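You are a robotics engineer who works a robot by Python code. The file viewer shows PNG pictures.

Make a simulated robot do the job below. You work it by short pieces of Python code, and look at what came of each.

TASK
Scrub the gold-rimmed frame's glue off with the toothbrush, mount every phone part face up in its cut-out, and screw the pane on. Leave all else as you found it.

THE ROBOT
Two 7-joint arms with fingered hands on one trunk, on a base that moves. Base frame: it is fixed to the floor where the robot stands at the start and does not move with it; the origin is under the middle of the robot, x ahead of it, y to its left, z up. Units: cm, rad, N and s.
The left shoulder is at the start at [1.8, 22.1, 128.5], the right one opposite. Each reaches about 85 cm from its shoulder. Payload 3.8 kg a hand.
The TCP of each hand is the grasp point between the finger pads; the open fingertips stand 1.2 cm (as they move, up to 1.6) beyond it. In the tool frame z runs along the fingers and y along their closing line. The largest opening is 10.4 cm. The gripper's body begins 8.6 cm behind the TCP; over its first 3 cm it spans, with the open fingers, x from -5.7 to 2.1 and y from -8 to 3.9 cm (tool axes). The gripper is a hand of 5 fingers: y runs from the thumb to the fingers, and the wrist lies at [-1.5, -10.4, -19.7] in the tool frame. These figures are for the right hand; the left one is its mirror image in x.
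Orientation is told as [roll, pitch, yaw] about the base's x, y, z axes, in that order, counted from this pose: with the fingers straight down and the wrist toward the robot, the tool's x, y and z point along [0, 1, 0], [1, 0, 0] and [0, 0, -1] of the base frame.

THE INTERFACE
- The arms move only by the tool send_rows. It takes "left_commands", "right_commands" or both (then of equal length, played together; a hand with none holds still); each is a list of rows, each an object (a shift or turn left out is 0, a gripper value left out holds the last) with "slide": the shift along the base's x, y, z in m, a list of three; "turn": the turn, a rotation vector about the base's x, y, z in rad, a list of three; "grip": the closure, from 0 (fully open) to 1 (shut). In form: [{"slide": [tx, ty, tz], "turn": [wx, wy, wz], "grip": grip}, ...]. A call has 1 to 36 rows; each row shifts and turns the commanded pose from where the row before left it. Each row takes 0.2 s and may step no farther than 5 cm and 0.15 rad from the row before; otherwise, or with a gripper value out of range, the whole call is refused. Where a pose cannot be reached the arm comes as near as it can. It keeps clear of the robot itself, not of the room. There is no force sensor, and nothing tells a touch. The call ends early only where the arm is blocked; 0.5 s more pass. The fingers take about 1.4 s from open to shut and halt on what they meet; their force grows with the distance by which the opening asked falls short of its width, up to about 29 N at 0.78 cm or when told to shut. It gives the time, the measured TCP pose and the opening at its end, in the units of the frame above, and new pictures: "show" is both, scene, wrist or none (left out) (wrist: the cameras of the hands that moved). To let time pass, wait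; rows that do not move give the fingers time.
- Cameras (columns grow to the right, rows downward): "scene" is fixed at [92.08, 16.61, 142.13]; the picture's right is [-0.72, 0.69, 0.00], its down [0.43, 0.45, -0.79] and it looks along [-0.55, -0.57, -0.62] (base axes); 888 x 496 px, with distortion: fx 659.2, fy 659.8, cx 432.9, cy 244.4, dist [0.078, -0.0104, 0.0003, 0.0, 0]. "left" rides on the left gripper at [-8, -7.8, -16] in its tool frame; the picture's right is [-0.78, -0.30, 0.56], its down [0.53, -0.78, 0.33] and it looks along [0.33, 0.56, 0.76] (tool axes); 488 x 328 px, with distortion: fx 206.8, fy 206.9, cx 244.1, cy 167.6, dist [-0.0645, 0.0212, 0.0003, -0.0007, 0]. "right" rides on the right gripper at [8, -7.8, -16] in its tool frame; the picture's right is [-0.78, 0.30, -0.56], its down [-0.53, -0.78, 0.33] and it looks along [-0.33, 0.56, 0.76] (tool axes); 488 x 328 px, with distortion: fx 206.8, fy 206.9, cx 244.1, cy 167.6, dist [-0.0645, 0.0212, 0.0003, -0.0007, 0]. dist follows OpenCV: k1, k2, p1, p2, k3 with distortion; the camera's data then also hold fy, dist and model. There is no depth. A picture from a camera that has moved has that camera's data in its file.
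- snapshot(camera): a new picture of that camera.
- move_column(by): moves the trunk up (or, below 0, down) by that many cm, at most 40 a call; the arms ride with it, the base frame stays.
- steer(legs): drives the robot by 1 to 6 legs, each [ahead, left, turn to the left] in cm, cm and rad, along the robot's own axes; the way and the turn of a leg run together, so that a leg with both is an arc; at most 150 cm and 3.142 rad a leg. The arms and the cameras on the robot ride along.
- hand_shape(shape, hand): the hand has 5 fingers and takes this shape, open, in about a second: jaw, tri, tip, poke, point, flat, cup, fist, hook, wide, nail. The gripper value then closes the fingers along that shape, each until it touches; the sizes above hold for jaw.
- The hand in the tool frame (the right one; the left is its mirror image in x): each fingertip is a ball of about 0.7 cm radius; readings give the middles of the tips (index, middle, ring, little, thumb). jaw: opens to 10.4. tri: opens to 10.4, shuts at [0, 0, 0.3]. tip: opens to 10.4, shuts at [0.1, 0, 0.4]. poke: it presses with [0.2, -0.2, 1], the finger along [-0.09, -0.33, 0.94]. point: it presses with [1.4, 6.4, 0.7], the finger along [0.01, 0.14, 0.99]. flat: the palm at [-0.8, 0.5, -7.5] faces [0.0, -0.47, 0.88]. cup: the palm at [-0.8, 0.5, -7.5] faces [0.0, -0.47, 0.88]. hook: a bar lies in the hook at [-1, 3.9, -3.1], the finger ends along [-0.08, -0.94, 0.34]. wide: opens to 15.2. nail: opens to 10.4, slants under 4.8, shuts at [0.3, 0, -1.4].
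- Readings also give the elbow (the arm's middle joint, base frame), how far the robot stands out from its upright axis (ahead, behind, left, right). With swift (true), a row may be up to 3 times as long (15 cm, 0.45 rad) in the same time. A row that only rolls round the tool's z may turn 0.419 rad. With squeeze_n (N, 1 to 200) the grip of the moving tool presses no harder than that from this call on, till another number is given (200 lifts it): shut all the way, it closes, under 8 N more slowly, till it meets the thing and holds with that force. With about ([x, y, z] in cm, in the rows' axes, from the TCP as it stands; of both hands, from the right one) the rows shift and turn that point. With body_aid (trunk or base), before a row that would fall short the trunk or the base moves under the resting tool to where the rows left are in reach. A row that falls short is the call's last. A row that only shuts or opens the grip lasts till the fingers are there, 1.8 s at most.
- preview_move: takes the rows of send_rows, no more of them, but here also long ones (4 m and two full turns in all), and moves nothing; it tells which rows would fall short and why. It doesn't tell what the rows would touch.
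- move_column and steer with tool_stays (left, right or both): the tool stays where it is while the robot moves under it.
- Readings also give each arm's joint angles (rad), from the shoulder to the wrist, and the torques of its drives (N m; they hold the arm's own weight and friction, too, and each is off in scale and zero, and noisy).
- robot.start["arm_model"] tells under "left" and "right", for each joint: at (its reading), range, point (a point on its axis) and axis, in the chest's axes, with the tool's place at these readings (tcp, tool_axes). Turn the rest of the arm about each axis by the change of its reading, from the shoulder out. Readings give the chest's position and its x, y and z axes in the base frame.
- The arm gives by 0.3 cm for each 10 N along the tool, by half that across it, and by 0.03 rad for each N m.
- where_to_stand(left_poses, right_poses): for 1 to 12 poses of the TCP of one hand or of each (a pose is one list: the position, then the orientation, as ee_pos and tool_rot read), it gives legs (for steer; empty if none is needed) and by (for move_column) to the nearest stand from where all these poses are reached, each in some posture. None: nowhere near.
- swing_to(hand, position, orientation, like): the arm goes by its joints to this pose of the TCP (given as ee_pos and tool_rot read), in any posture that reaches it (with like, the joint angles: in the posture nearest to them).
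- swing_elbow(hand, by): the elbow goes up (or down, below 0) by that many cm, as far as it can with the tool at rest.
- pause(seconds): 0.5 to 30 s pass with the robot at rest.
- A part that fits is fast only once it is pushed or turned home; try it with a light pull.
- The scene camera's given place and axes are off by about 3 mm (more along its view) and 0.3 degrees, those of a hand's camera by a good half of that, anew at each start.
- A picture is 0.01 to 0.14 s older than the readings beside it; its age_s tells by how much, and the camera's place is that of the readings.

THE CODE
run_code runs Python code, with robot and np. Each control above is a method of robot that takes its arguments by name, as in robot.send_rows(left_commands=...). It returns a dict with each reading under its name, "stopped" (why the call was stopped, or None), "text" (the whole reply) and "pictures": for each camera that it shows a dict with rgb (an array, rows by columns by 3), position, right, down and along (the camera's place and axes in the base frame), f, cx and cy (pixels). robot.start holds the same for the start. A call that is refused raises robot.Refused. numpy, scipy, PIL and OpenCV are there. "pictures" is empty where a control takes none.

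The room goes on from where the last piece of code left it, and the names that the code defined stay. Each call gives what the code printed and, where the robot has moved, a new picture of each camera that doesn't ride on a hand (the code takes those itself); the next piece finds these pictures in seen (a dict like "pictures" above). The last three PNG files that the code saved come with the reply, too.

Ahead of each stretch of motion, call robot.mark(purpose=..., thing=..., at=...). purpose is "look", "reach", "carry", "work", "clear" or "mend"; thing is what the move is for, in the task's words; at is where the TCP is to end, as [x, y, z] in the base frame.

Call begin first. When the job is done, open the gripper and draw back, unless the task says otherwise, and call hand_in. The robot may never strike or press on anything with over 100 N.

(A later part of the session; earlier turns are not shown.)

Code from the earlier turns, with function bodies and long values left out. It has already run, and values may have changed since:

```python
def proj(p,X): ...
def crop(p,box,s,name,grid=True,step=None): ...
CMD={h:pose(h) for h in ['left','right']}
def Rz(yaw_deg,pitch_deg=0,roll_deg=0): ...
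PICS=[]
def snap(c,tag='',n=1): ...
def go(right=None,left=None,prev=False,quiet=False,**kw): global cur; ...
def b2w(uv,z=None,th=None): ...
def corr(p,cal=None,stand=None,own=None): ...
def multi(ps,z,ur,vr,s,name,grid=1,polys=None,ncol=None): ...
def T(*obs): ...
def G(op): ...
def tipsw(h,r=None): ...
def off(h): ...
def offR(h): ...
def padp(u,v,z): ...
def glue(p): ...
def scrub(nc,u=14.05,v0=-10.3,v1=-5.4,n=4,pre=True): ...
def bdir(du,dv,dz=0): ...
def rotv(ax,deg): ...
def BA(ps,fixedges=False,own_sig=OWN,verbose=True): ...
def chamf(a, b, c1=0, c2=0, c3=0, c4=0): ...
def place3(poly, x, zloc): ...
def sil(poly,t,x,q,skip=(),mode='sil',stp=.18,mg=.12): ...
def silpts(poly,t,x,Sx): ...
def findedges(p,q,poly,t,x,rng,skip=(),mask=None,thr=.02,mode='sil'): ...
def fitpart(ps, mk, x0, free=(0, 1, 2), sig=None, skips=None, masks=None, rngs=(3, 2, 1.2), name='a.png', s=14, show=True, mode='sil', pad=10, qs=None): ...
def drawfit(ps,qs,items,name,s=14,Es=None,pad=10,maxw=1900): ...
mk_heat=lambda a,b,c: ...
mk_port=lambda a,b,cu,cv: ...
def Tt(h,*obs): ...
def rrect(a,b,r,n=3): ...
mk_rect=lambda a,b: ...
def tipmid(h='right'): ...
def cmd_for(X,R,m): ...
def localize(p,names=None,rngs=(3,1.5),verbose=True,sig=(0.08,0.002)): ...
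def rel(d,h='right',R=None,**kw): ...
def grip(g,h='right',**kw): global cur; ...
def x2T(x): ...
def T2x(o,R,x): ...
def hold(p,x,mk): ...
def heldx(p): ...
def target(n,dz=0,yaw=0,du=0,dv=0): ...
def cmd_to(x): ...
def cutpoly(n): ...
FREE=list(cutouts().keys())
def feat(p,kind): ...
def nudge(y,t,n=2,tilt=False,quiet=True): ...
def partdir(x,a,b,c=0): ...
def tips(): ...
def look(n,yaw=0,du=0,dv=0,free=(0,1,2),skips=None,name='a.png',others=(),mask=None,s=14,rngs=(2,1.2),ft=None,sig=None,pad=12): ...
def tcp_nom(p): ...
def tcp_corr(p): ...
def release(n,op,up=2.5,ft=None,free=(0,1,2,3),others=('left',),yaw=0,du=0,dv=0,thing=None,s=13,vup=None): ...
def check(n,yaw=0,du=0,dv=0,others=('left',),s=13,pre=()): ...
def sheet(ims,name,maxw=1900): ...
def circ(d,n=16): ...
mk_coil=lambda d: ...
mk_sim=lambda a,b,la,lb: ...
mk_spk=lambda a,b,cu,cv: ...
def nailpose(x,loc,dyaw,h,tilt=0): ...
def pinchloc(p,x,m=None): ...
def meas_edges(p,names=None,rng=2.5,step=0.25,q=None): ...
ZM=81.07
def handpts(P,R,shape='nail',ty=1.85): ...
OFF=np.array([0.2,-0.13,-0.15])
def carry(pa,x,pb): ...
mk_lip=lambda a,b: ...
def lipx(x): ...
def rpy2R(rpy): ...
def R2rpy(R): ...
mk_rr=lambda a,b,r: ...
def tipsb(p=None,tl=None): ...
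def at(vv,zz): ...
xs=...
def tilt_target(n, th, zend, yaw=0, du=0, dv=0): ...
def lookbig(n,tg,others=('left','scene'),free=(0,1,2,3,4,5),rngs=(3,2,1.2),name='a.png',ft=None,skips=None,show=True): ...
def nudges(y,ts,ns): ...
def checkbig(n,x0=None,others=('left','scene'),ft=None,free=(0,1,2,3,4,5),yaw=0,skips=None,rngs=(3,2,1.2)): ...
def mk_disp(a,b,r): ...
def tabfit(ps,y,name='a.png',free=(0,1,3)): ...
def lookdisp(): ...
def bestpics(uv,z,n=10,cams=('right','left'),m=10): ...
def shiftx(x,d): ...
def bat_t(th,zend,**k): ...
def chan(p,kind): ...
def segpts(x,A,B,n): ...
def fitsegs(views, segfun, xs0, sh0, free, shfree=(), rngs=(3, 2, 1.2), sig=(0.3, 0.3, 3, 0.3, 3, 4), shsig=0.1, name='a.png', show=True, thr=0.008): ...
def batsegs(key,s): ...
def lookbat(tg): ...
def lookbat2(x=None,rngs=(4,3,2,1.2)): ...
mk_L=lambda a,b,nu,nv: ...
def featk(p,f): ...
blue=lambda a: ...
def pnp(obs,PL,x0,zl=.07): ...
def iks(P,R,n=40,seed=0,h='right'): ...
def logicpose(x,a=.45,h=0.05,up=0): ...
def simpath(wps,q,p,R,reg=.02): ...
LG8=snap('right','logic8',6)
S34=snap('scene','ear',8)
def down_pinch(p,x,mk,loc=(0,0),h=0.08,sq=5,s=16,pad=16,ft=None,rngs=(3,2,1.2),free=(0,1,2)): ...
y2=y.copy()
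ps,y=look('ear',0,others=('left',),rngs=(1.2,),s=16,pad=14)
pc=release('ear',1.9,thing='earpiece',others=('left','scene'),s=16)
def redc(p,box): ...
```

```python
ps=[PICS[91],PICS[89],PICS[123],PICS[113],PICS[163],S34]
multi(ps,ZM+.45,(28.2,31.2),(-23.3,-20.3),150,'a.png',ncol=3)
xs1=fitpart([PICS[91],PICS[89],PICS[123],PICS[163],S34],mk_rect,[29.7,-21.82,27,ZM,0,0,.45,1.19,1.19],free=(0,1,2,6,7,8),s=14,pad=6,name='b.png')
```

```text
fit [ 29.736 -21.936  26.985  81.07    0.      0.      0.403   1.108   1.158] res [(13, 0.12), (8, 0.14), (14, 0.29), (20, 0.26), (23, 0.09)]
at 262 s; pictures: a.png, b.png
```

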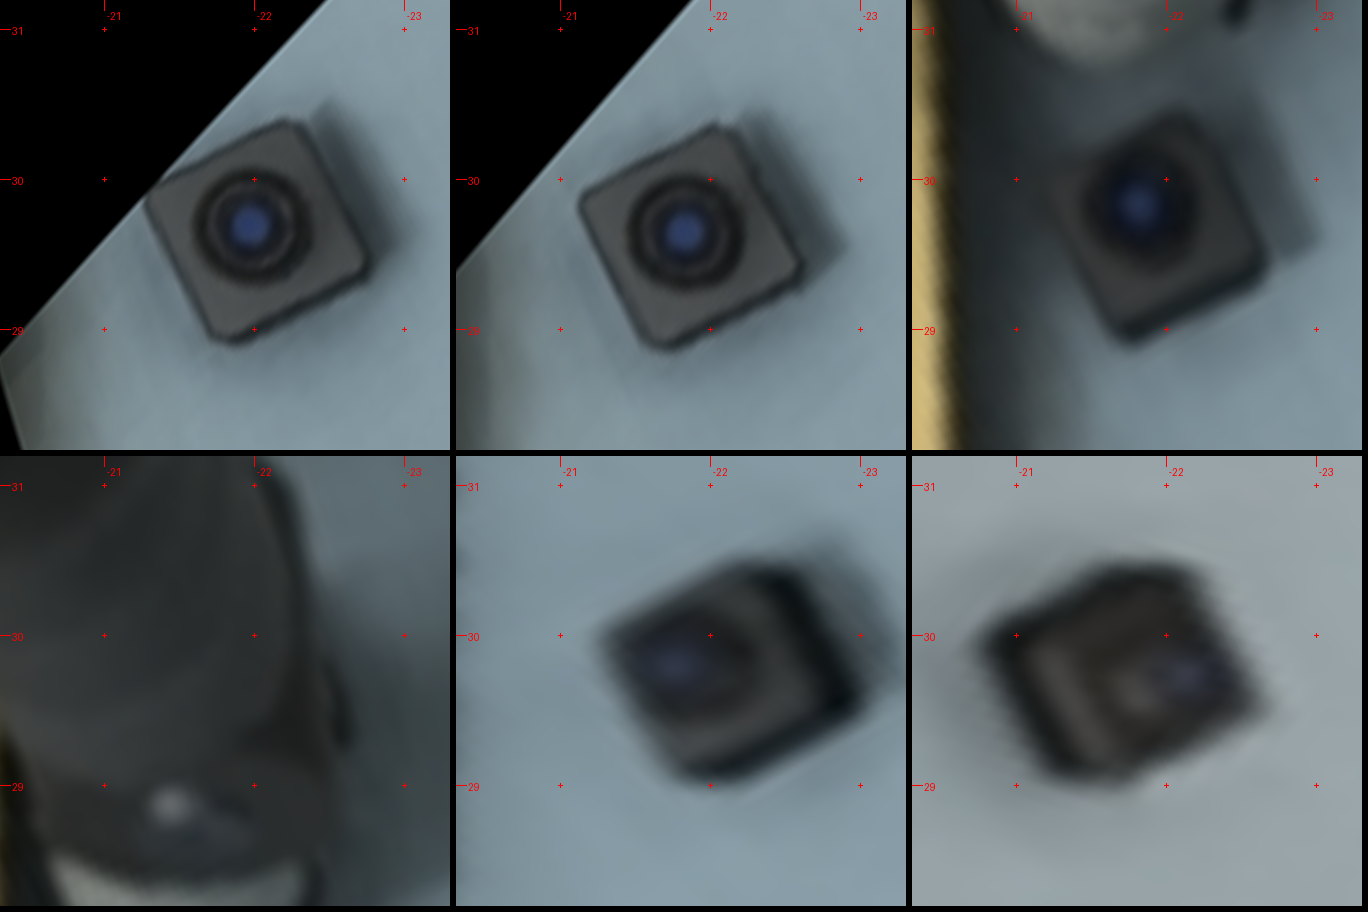

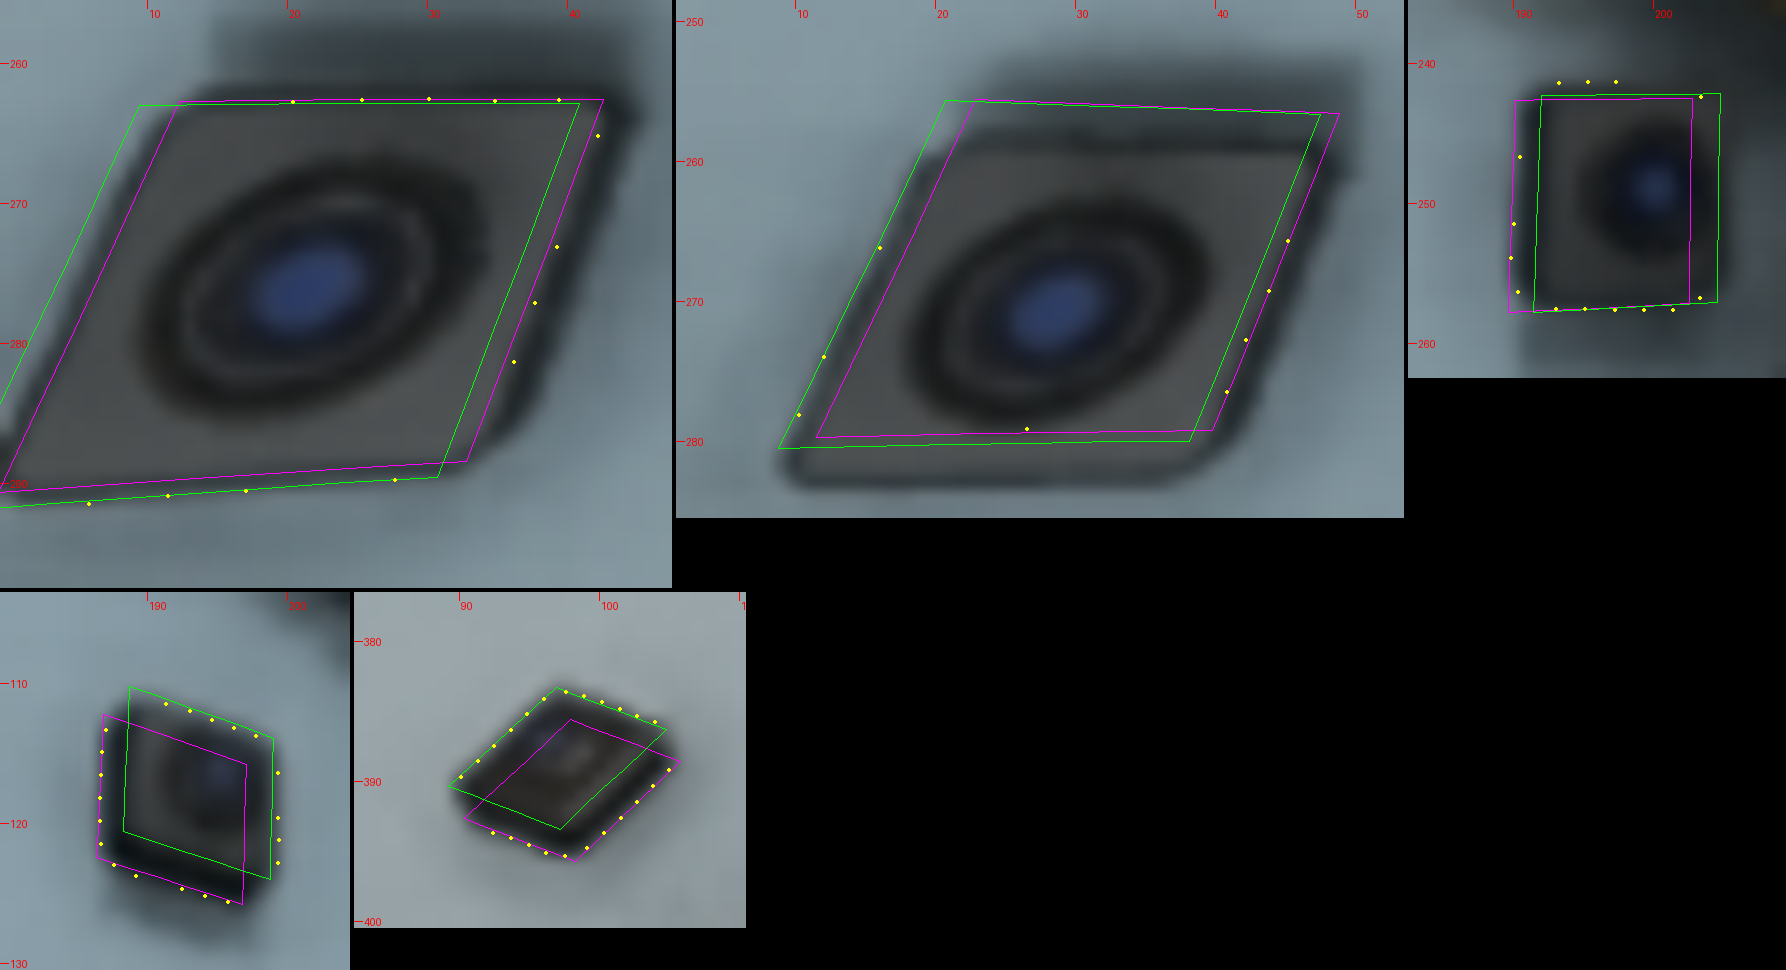

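```python
xs2=np.array([29.73,-21.9,27,ZM,0,0,.39,1.19,1.19])
c,s_=np.cos(np.radians(27)),np.sin(np.radians(27))
pl=[np.array([[a*c-b*s_+29.73,a*s_+b*c-21.9] for a,b in [(-5.8,-.9),(6.5,-.9),(6.5,.9),(-5.8,.9)]])]
multi([S34,PICS[163],LG8],81.87,(20,44),(-32,-12),30,'a.png',polys=pl,ncol=3)
```

```text
at 262 s; pictures: a.png
```

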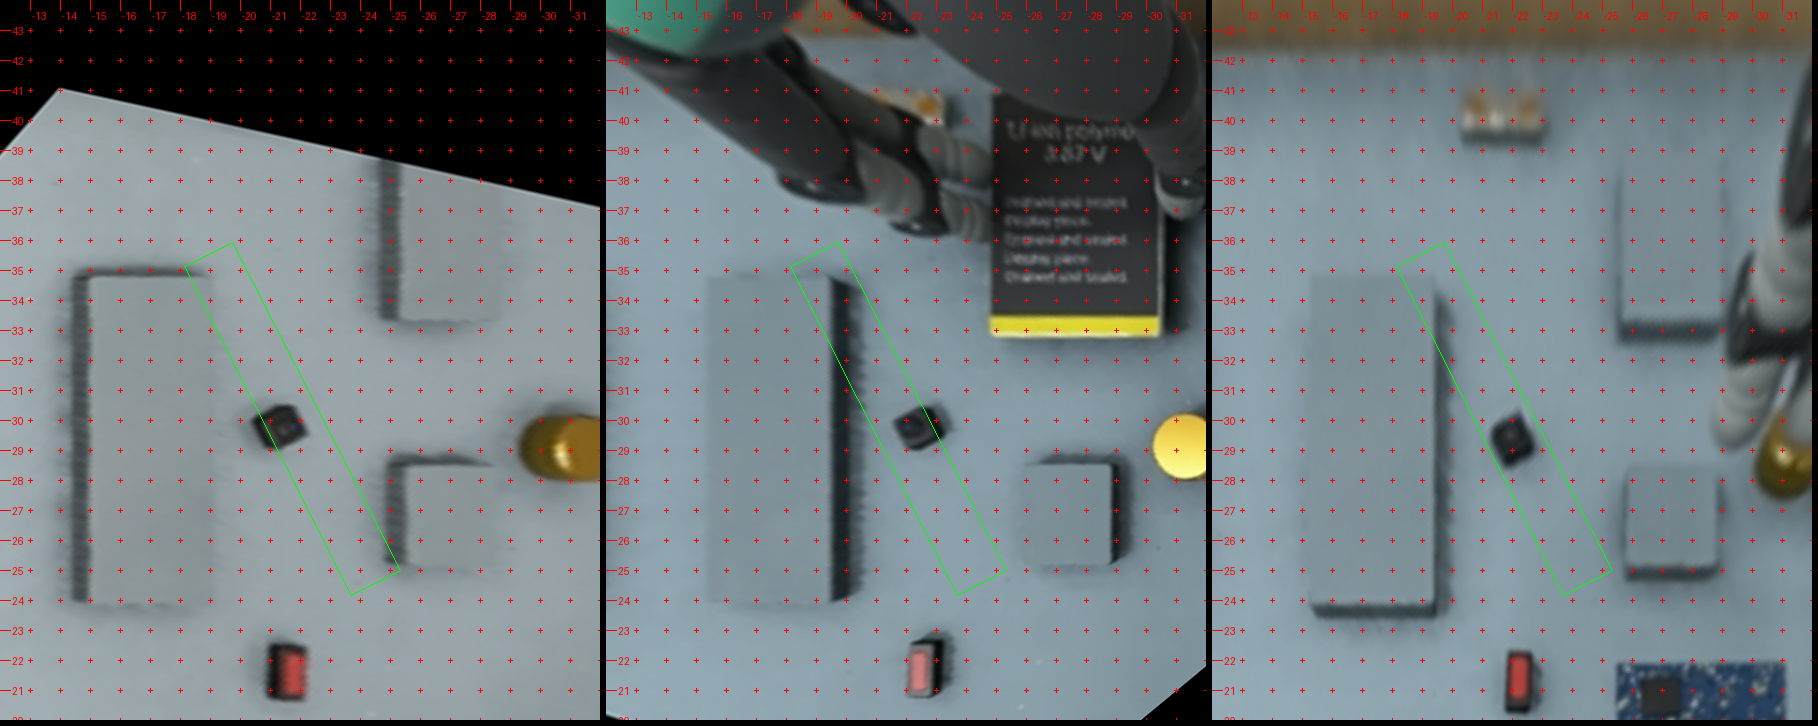

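```python
p1,R1=nailpose(xs2,(0,0),-2,1.4)
robot.mark(purpose='reach',thing='selfie camera',at=[float(a) for a in p1+OFF-[0,0,1.3]])
p,R=CMD['right']
wps=[dict(p=p+[3,-3,1.5],n=1),dict(p=p1+[-2,3,3],R=Rz(19),g0=G(1.9),g=G(2.1)),dict(p=p1+[0,0,.9],R=R1,n=2),dict(p=p1,R=R1,n=2)]
go(right=wps)
F1=snap('right','selfie1',8);localize(F1,FREE)
xs3=fitpart([F1],mk_rect,xs2,s=16,pad=16);print(pinchloc(F1,xs3));tips()
```

```text
right t 265.4 pos [ 84.76 -47.49  81.82] err [ 0.22 -0.37 -0.06] rpy [-0.5  0.2 21. ] open 2.08 elbow [46.02, -66.59, 104.45] q [1.988, 1.492, -1.803, 1.777, 1.424, -0.853, 0.223] chest [24.49, -19.5, 105.35]
few edges
fit [ 29.774 -22.057  27.837  81.07    0.      0.      0.39    1.19    1.19 ] res [(18, 0.09)]
[ 0.103 -0.129  1.381]
tips [0.27, 1.85, -1.27] [0.32, -1.8, -1.46] gap 3.65
at 265 s; pictures: scene, a.png
```

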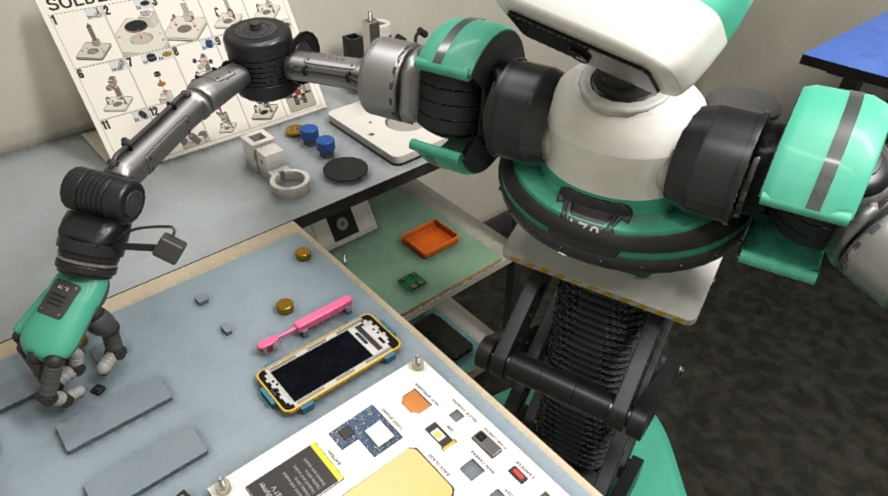

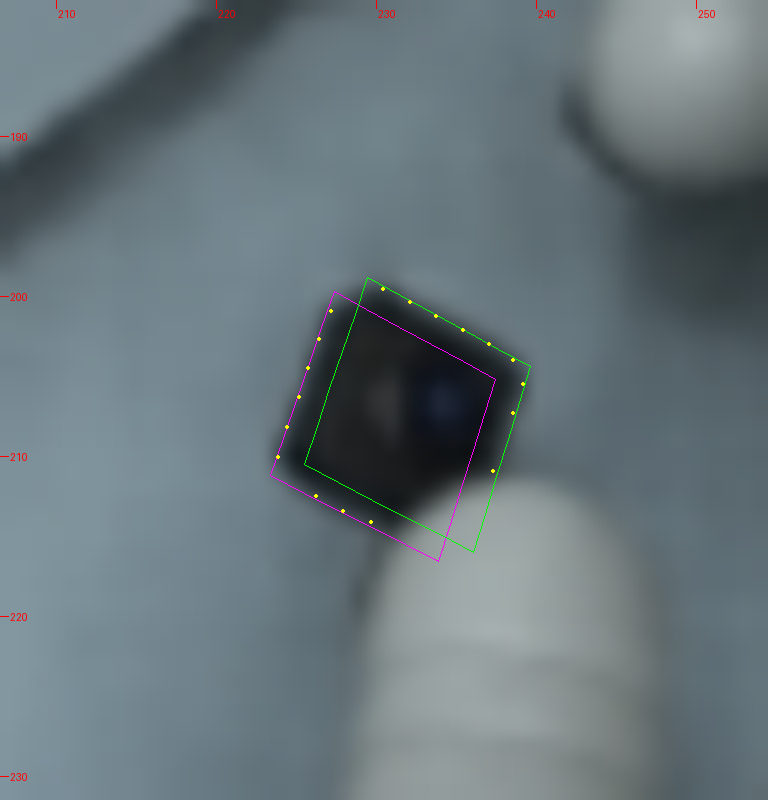

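```python
F2,xs4=down_pinch(F1,xs3,mk_rect,loc=(0.05,-0.03),h=.1)
```

```text
right t 266.4 pos [ 84.8  -47.38  80.4 ] err [ 0.35 -0.33 -0.2 ] rpy [-0.5  0.2 21. ] open 2.08 elbow [45.99, -66.66, 104.06] q [1.962, 1.489, -1.813, 1.778, 1.405, -0.82, 0.239] chest [24.49, -19.5, 105.35]
grip 267.8 open 0.71 [0.39, 1.04, -1.28] [-0.82, -0.3, -5.07] [0.37, -1.29, -1.52] pos [84.79, -47.38, 80.45] None
tips [0.39, 1.04, -1.28] [0.37, -1.29, -1.52] gap 2.33
few edges
fit [ 29.761 -21.988  25.421  81.07    0.      0.      0.39    1.19    1.19 ] res [(13, 0.06)]
pinchloc [0.113 0.021 0.017]
at 268 s; pictures: scene, a.png
```

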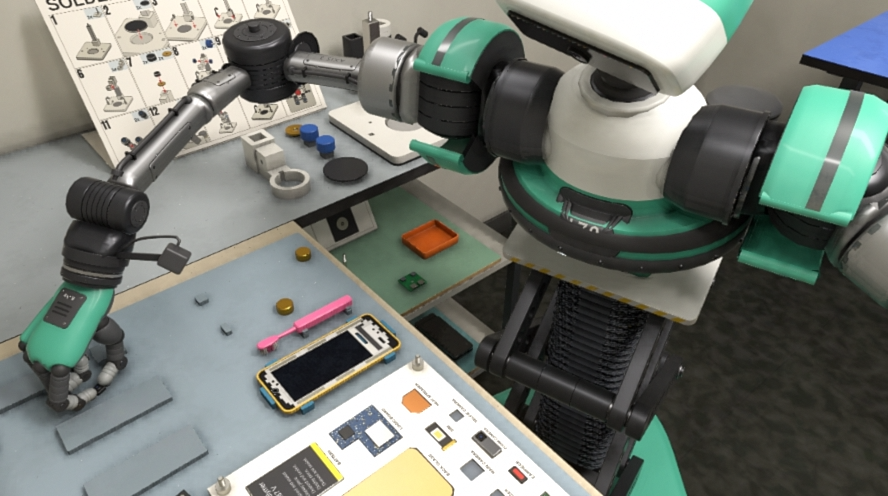

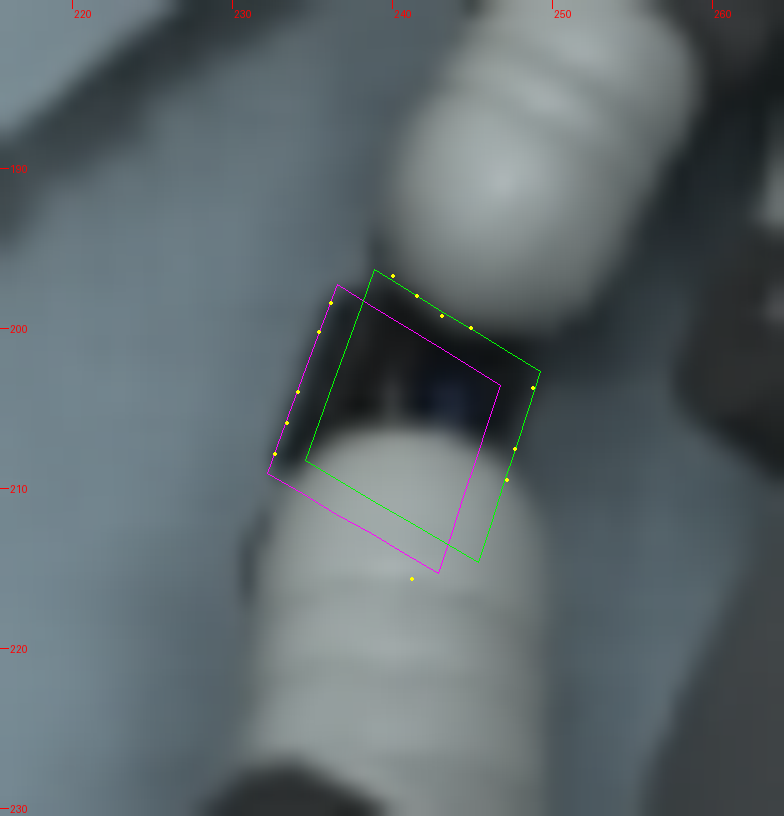

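```python
hold(F2,xs4,mk_rect)
pt,Rt=cmd_to(target('selfie',0,0));ph,Rh=cmd_to(target('selfie',0.6,0))
robot.mark(purpose='carry',thing='selfie camera',at=[float(a) for a in pt+OFF])
p,R=CMD['right']
wps=[dict(p=p+[0,0,.8],n=1),dict(p=p+[0,0,2.2],n=1),dict(p=p+[-1.5,2,4.2],R=Rz(20),n=1),dict(p=[70,-26,85.5],R=Rz(6),v=3.6),dict(p=ph+[2.5,-2.2,2.7],R=Rz(-3),v=3.6),dict(p=ph+[0,0,1.2],R=Rh,n=2),dict(p=ph,R=Rh,n=2)]
r=go(right=wps,prev=True)
if 'every row' in r['text']:
    go(right=wps);tips()
    ps,y=look('selfie',0,others=('left',),rngs=(2,1.2),s=16,pad=14)
```

```text
in tool [ 0.128 -0.193 -0.723]
preview 18 every row is in reach
right fingertips at the last pose, as now bent (base frame): [[59.5, -15.0, 83.6], [58.2, -16.1, 87.4], [57.6, -17.7, 88.3], [57.5, -18.8, 88.9], [57.2, -14.9, 83.8]]
right t 271.9 pos [ 58.43 -15.34  82.36] err [ 0.25 -0.23 -0.08] rpy [-0.6  0.3 -4.2] open 0.48 elbow [62.31, -44.86, 108.2] q [2.014, 0.515, -1.777, 2.403, 1.075, -1.772, 2.194] chest [24.46, -19.48, 105.37]
tips [0.45, 0.82, -1.35] [0.37, -1.29, -1.52] gap 2.11
loc right 222 res 0.07 [-0.095 -0.002 -0.042] [-0.01   0.051  0.041]
loc left 323 res 0.10 [ 0.095 -0.056  0.022] [ 0.08  -0.002 -0.014]
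carried [ 1.3    8.119  0.071 83.024 -0.376  0.01 ]
fit [ 1.191  8.221 -0.044 83.024 -0.376  0.01   0.39   1.19   1.19 ] res [(8, 0.11), (12, 0.58)]
to go (u,v,yaw,height) [-0.061 -0.015] 0.04 0.611
at 272 s; pictures: scene, a.png
```

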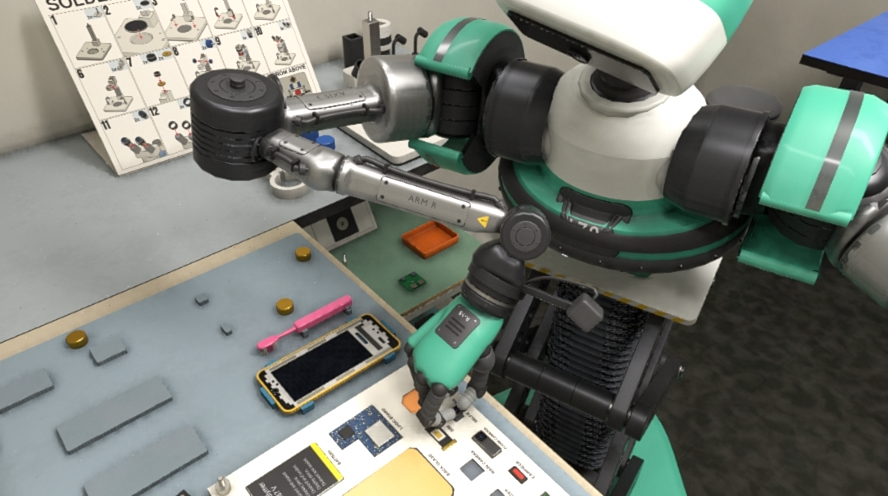

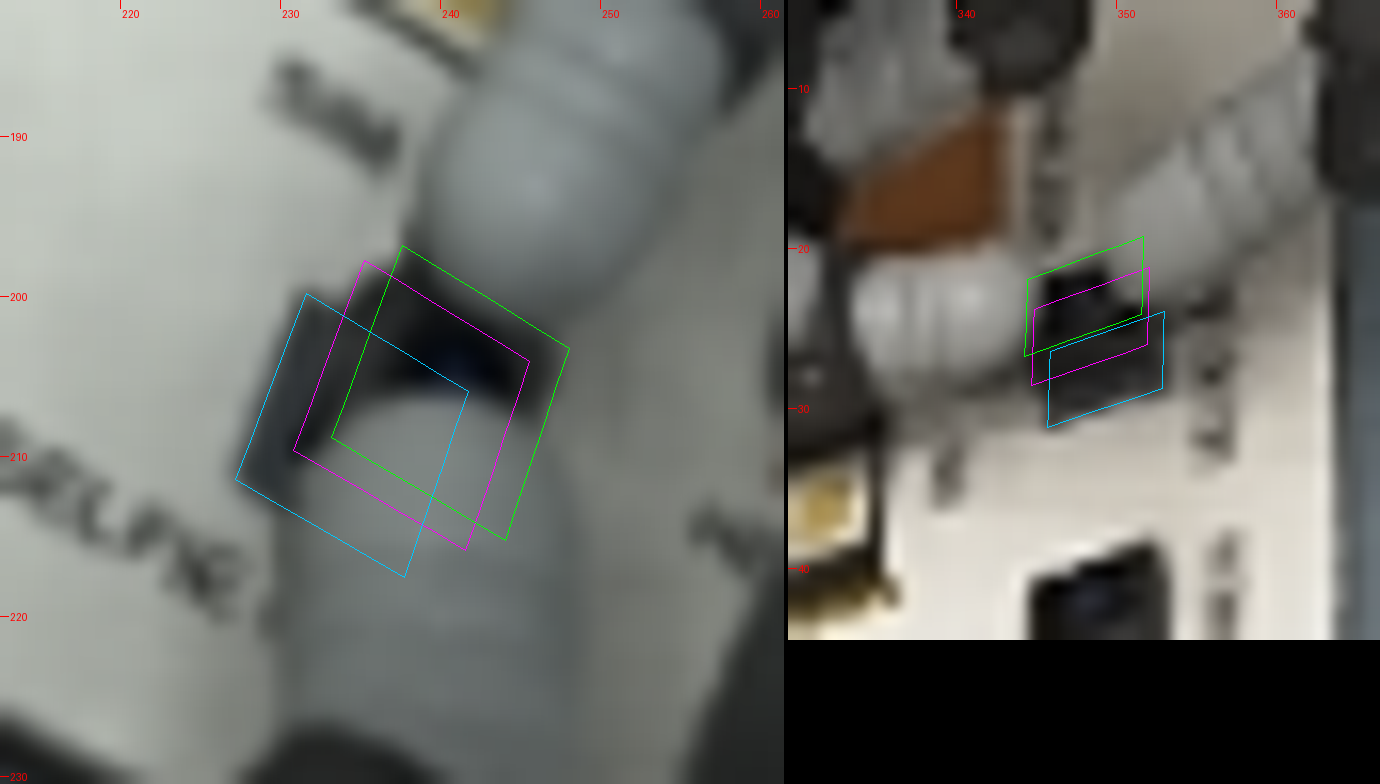

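```python
def bright(p,g=0.5,lo=0,hi=160):
    q=dict(p);a=np.clip((p['rgb'].astype(float)-lo)/(hi-lo),0,1)**g;q['rgb']=(a*255).astype(np.uint8);return q
S35=snap('scene','selfie hover',12)
F3=snap('right','selfie hover',16);localize(F3,[k for k in FREE if k!='selfie'])
sheet([crop(bright(F2,.6),(224,190,256,222),22,'/tmp/_t.bmp'),crop(bright(F3,.6),(224,190,256,222),22,'/tmp/_t.bmp'),crop(bright(ps[1],.6),(336,14,362,36),24,'/tmp/_t.bmp'),crop(bright(S35,.6,0,230),(438,388,478,428),18,'/tmp/_t.bmp')],'a.png')
```

```text
loc right 225 res 0.07 [-0.096 -0.002 -0.04 ] [-0.008  0.056  0.044]
at 272 s; pictures: a.png
```

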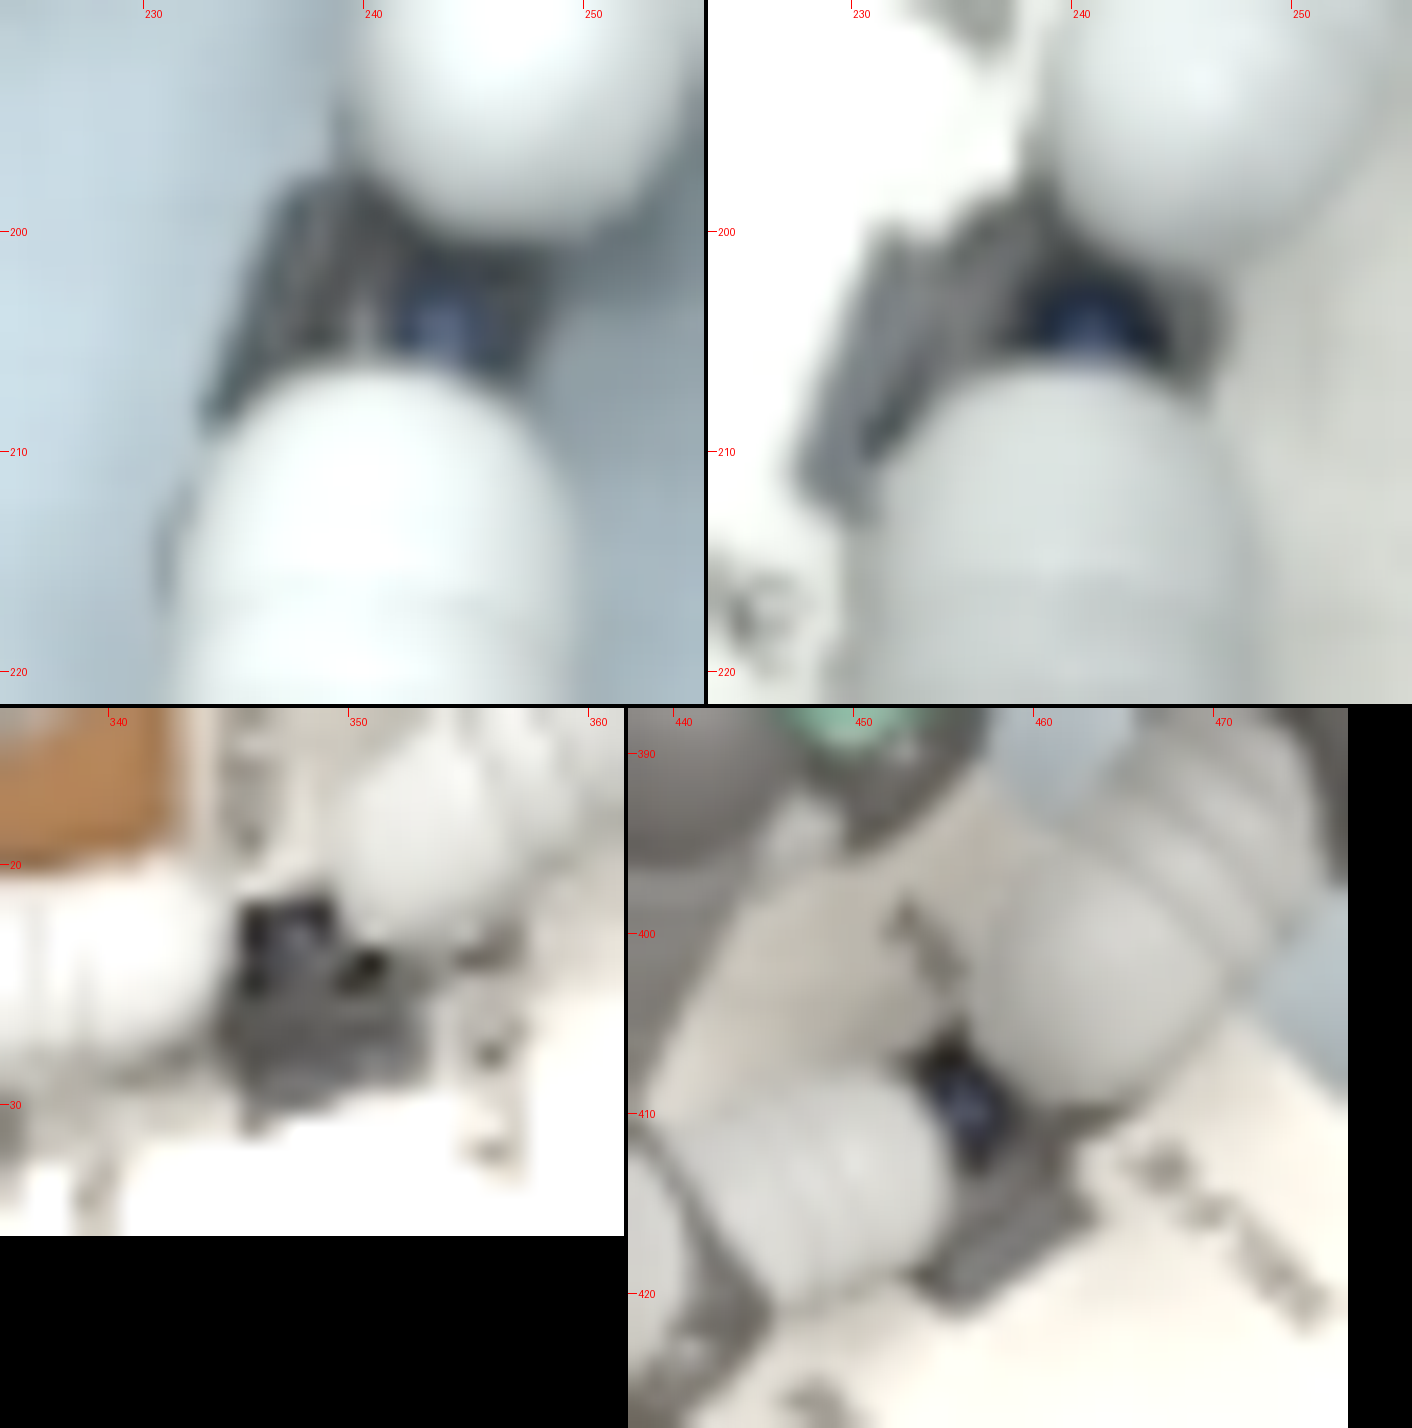

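```python
def bluec(p,c,r=4):
    x0,y0=int(round(c[0])),int(round(c[1]));a=p['rgb'].astype(float)[y0-r:y0+r+1,x0-r:x0+r+1]
    w=np.clip(a[...,2]-a[...,1]-np.percentile(a[...,2]-a[...,1],70),0,None)**2
    yy,xx=np.mgrid[y0-r:y0+r+1,x0-r:x0+r+1];return np.array([(xx*w).sum(),(yy*w).sum()])/w.sum()
o0=[(PICS[123],bluec(PICS[123],(200,249))),(PICS[163],bluec(PICS[163],(195,116))),(S34,bluec(S34,(96,387),3)),(F1,bluec(F1,(234,206)))]
print([o[1] for o in o0],T(*o0))
o1=[(F3,bluec(F3,(241,204))),(S35,bluec(S35,(456,409),3)),(ps[1],bluec(ps[1],(348,22),2))]
print([o[1] for o in o1],T(*o1), target('selfie')[:2])
print(T(*o1[:2]))
```

```text
[array([200.185, 248.874]), array([195.673, 115.979]), array([ 96.218, 386.827]), array([234.331, 206.645])] (array([ 84.629, -47.182,  81.791]), array([ 29.749, -21.94 ]), [0.07, 0.03, 0.03, 0.09])
[array([240.892, 204.686]), array([456.33 , 409.785]), array([347.696,  23.304])] (array([ 58.322, -14.994,  83.49 ]), array([1.239, 8.314]), [0.02, 0.02, 0.03]) [1.131 8.206]
(array([ 58.328, -14.988,  83.528]), array([1.245, 8.321]), [0.0, 0.0])
at 272 s; pictures: none, as the robot has not moved
```

```python
x=y.copy();x[:4]=[1.24,8.30,0,82.78]
drawfit([bright(F3,.6),bright(S35,.6,0,230),bright(ps[1],.6)],[corr(F3),corr(S35),corr(ps[1])],[(mk_rect(1.19,1.19),.39,x),(mk_rect(1.32,1.32),0,target('selfie'))],'a.png',22,pad=6)
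```

```text
at 272 s; pictures: a.png
```

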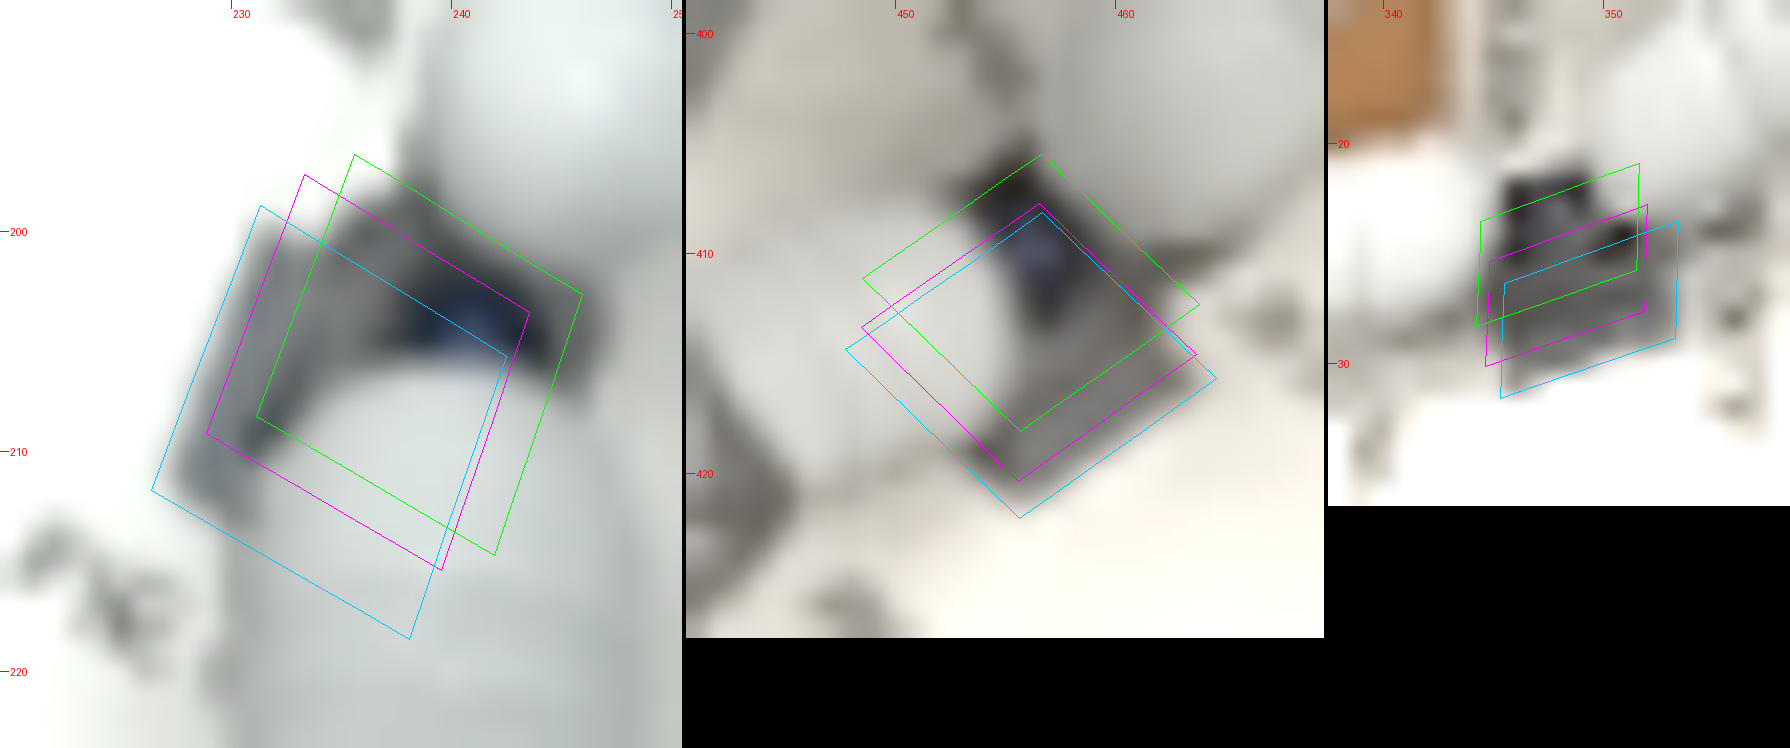

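```python
rel(bdir(-0.08,0.04,-0.27),n=2)
def lenspos(name,r0,s0,l0=None):
    a=snap('right','lens',12);localize(a,[k for k in FREE if k!=name]);b=snap('scene','lens',12)
    o=[(a,bluec(a,r0)),(b,bluec(b,s0,3))];print([k[1] for k in o],T(*o));return a,b
F4,S36=lenspos('selfie',(241,204),(457,411))
x=heldx(F4);print(x[:6]);tips()
sheet([crop(bright(F4,.6),(224,190,256,222),22,'/tmp/_t.bmp'),crop(bright(S36,.6,0,230),(438,388,478,428),18,'/tmp/_t.bmp')],'a.png')
```

```text
right t 272.5 pos [ 58.35 -15.29  82.08] err [ 0.24 -0.22 -0.09] rpy [-0.6  0.3 -4.2] open 0.48 elbow [62.45, -44.58, 108.14] q [2.009, 0.511, -1.782, 2.405, 1.066, -1.772, 2.201] chest [24.48, -19.48, 105.36]
loc right 222 res 0.07 [-0.006  0.007 -0.02 ] [-0.064 -0.075 -0.04 ]
[array([240.87 , 204.668]), array([457.407, 411.   ])] (array([ 58.243, -14.905,  83.329]), array([1.154, 8.397]), [0.01, 0.01])
[ 1.217  8.178  0.055 82.81  -0.334  0.06 ]
tips [0.45, 0.82, -1.35] [0.37, -1.29, -1.52] gap 2.11
at 273 s; pictures: scene, a.png
```

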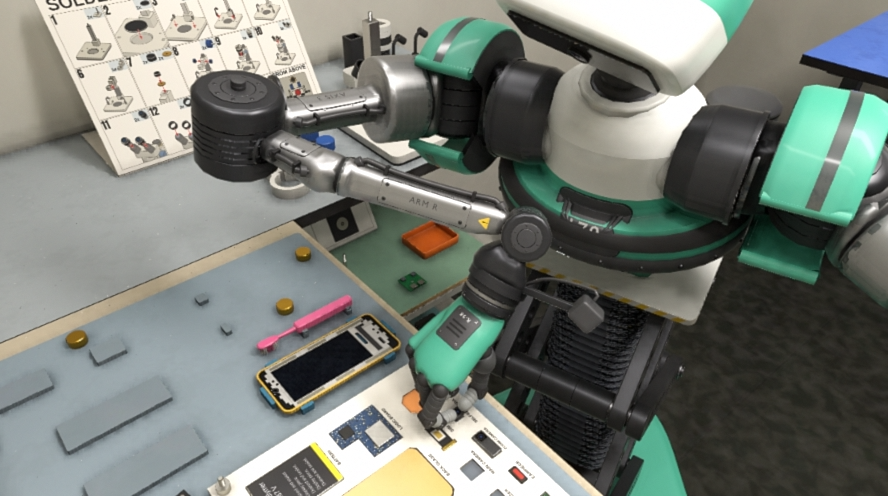

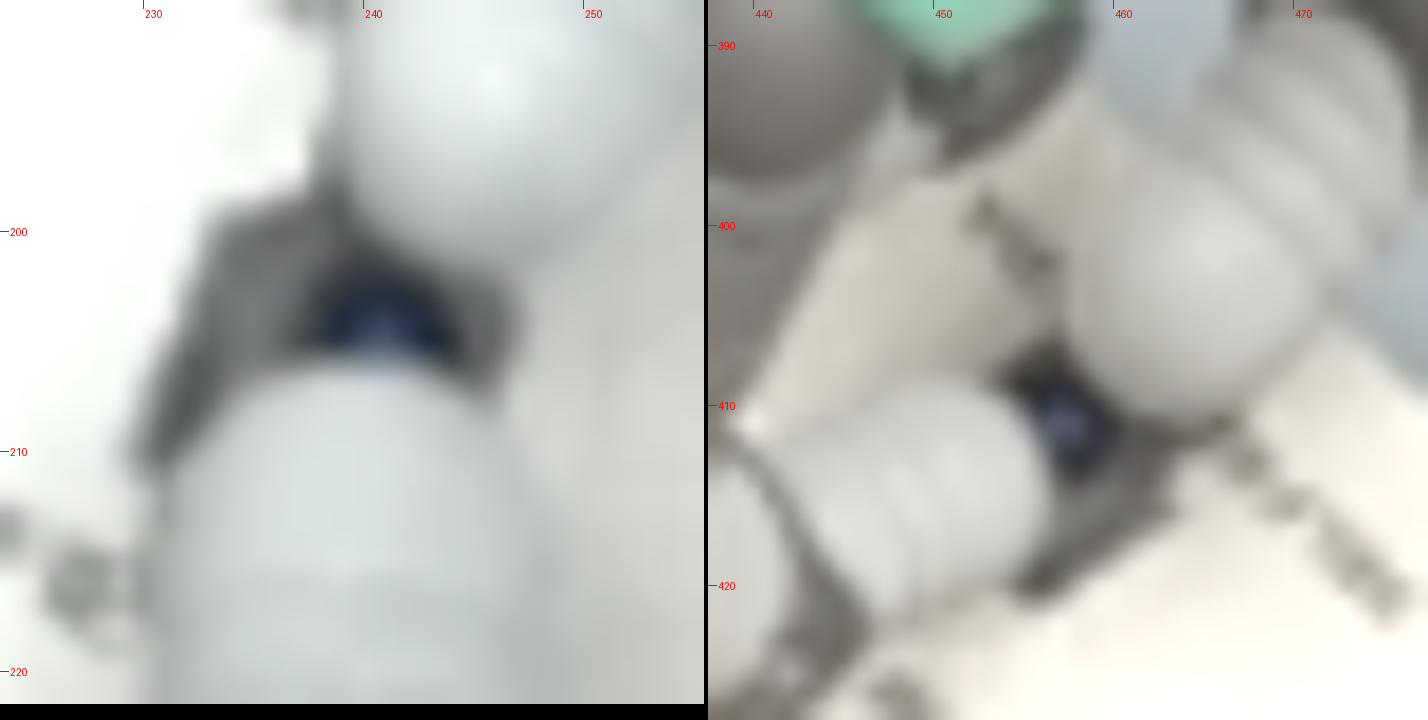

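```python
rel(bdir(0,-0.03,-0.32),n=2)
F5,S37=lenspos('selfie',(241,204),(457,413))
x=heldx(F5);print(x[:6]);tips()
sheet([crop(bright(F5,.6),(224,190,256,222),22,'/tmp/_t.bmp'),crop(bright(S37,.6,0,230),(438,388,478,428),18,'/tmp/_t.bmp')],'a.png')
```

```text
right t 273.3 pos [ 58.34 -15.3   81.75] err [ 0.23 -0.2  -0.1 ] rpy [-0.6  0.5 -4.3] open 0.48 elbow [62.49, -44.76, 108.03] q [2.004, 0.511, -1.789, 2.402, 1.058, -1.768, 2.201] chest [24.48, -19.48, 105.36]
loc right 217 res 0.07 [-0.081 -0.001 -0.033] [-0.099  0.037  0.064]
[array([240.926, 204.676]), array([457.197, 412.557])] (array([ 58.228, -14.942,  83.016]), array([1.142, 8.359]), [0.01, 0.01])
[ 1.205  8.142  0.063 82.495 -0.352  0.083]
tips [0.45, 0.82, -1.35] [0.37, -1.29, -1.52] gap 2.11
at 273 s; pictures: scene, a.png
```

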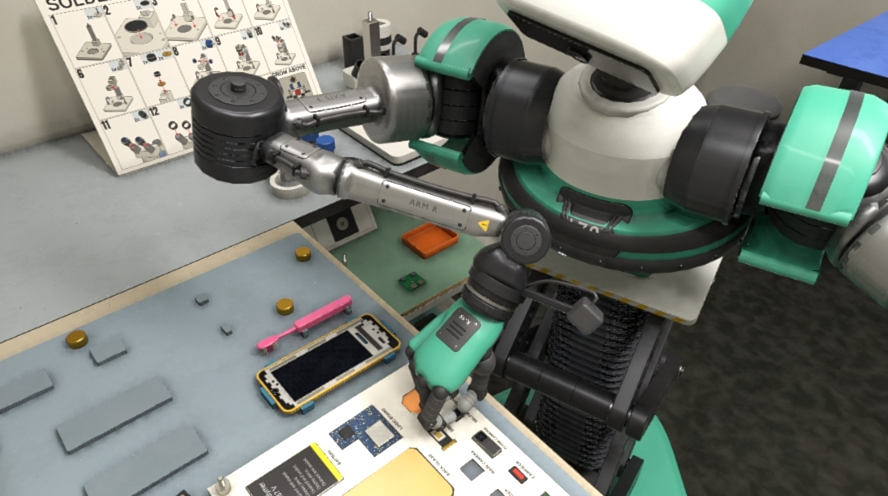

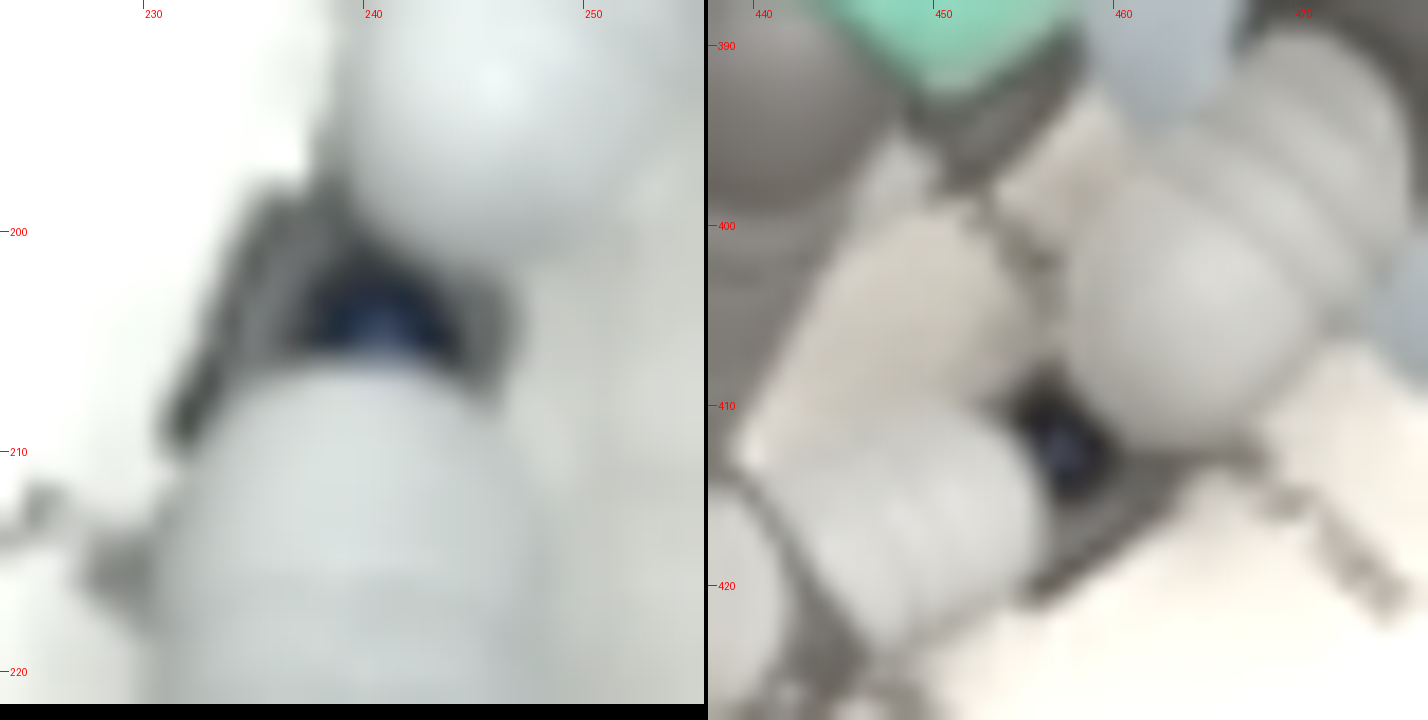

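```python
pc=release('selfie',2.1,thing='selfie camera',others=('left','scene'),s=16)
c0=proj(corr(pc[1]),b2w([1.13,8.2],82.83));c1=proj(corr(pc[3]),b2w([1.13,8.2],82.83))
print(T((pc[1],bluec(pc[1],c0)),(pc[3],bluec(pc[3],c1,3))))
```

```text
grip 274.9 open 2.21 [0.33, 1.75, -1.44] [-0.95, -0.42, -4.62] [0.16, -1.87, -1.49] pos [58.36, -15.3, 81.72] None
(array([ 58.233, -15.146,  82.772]), array([1.161, 8.156]), [0.01, 0.01])
at 276 s; pictures: scene, b.png
```

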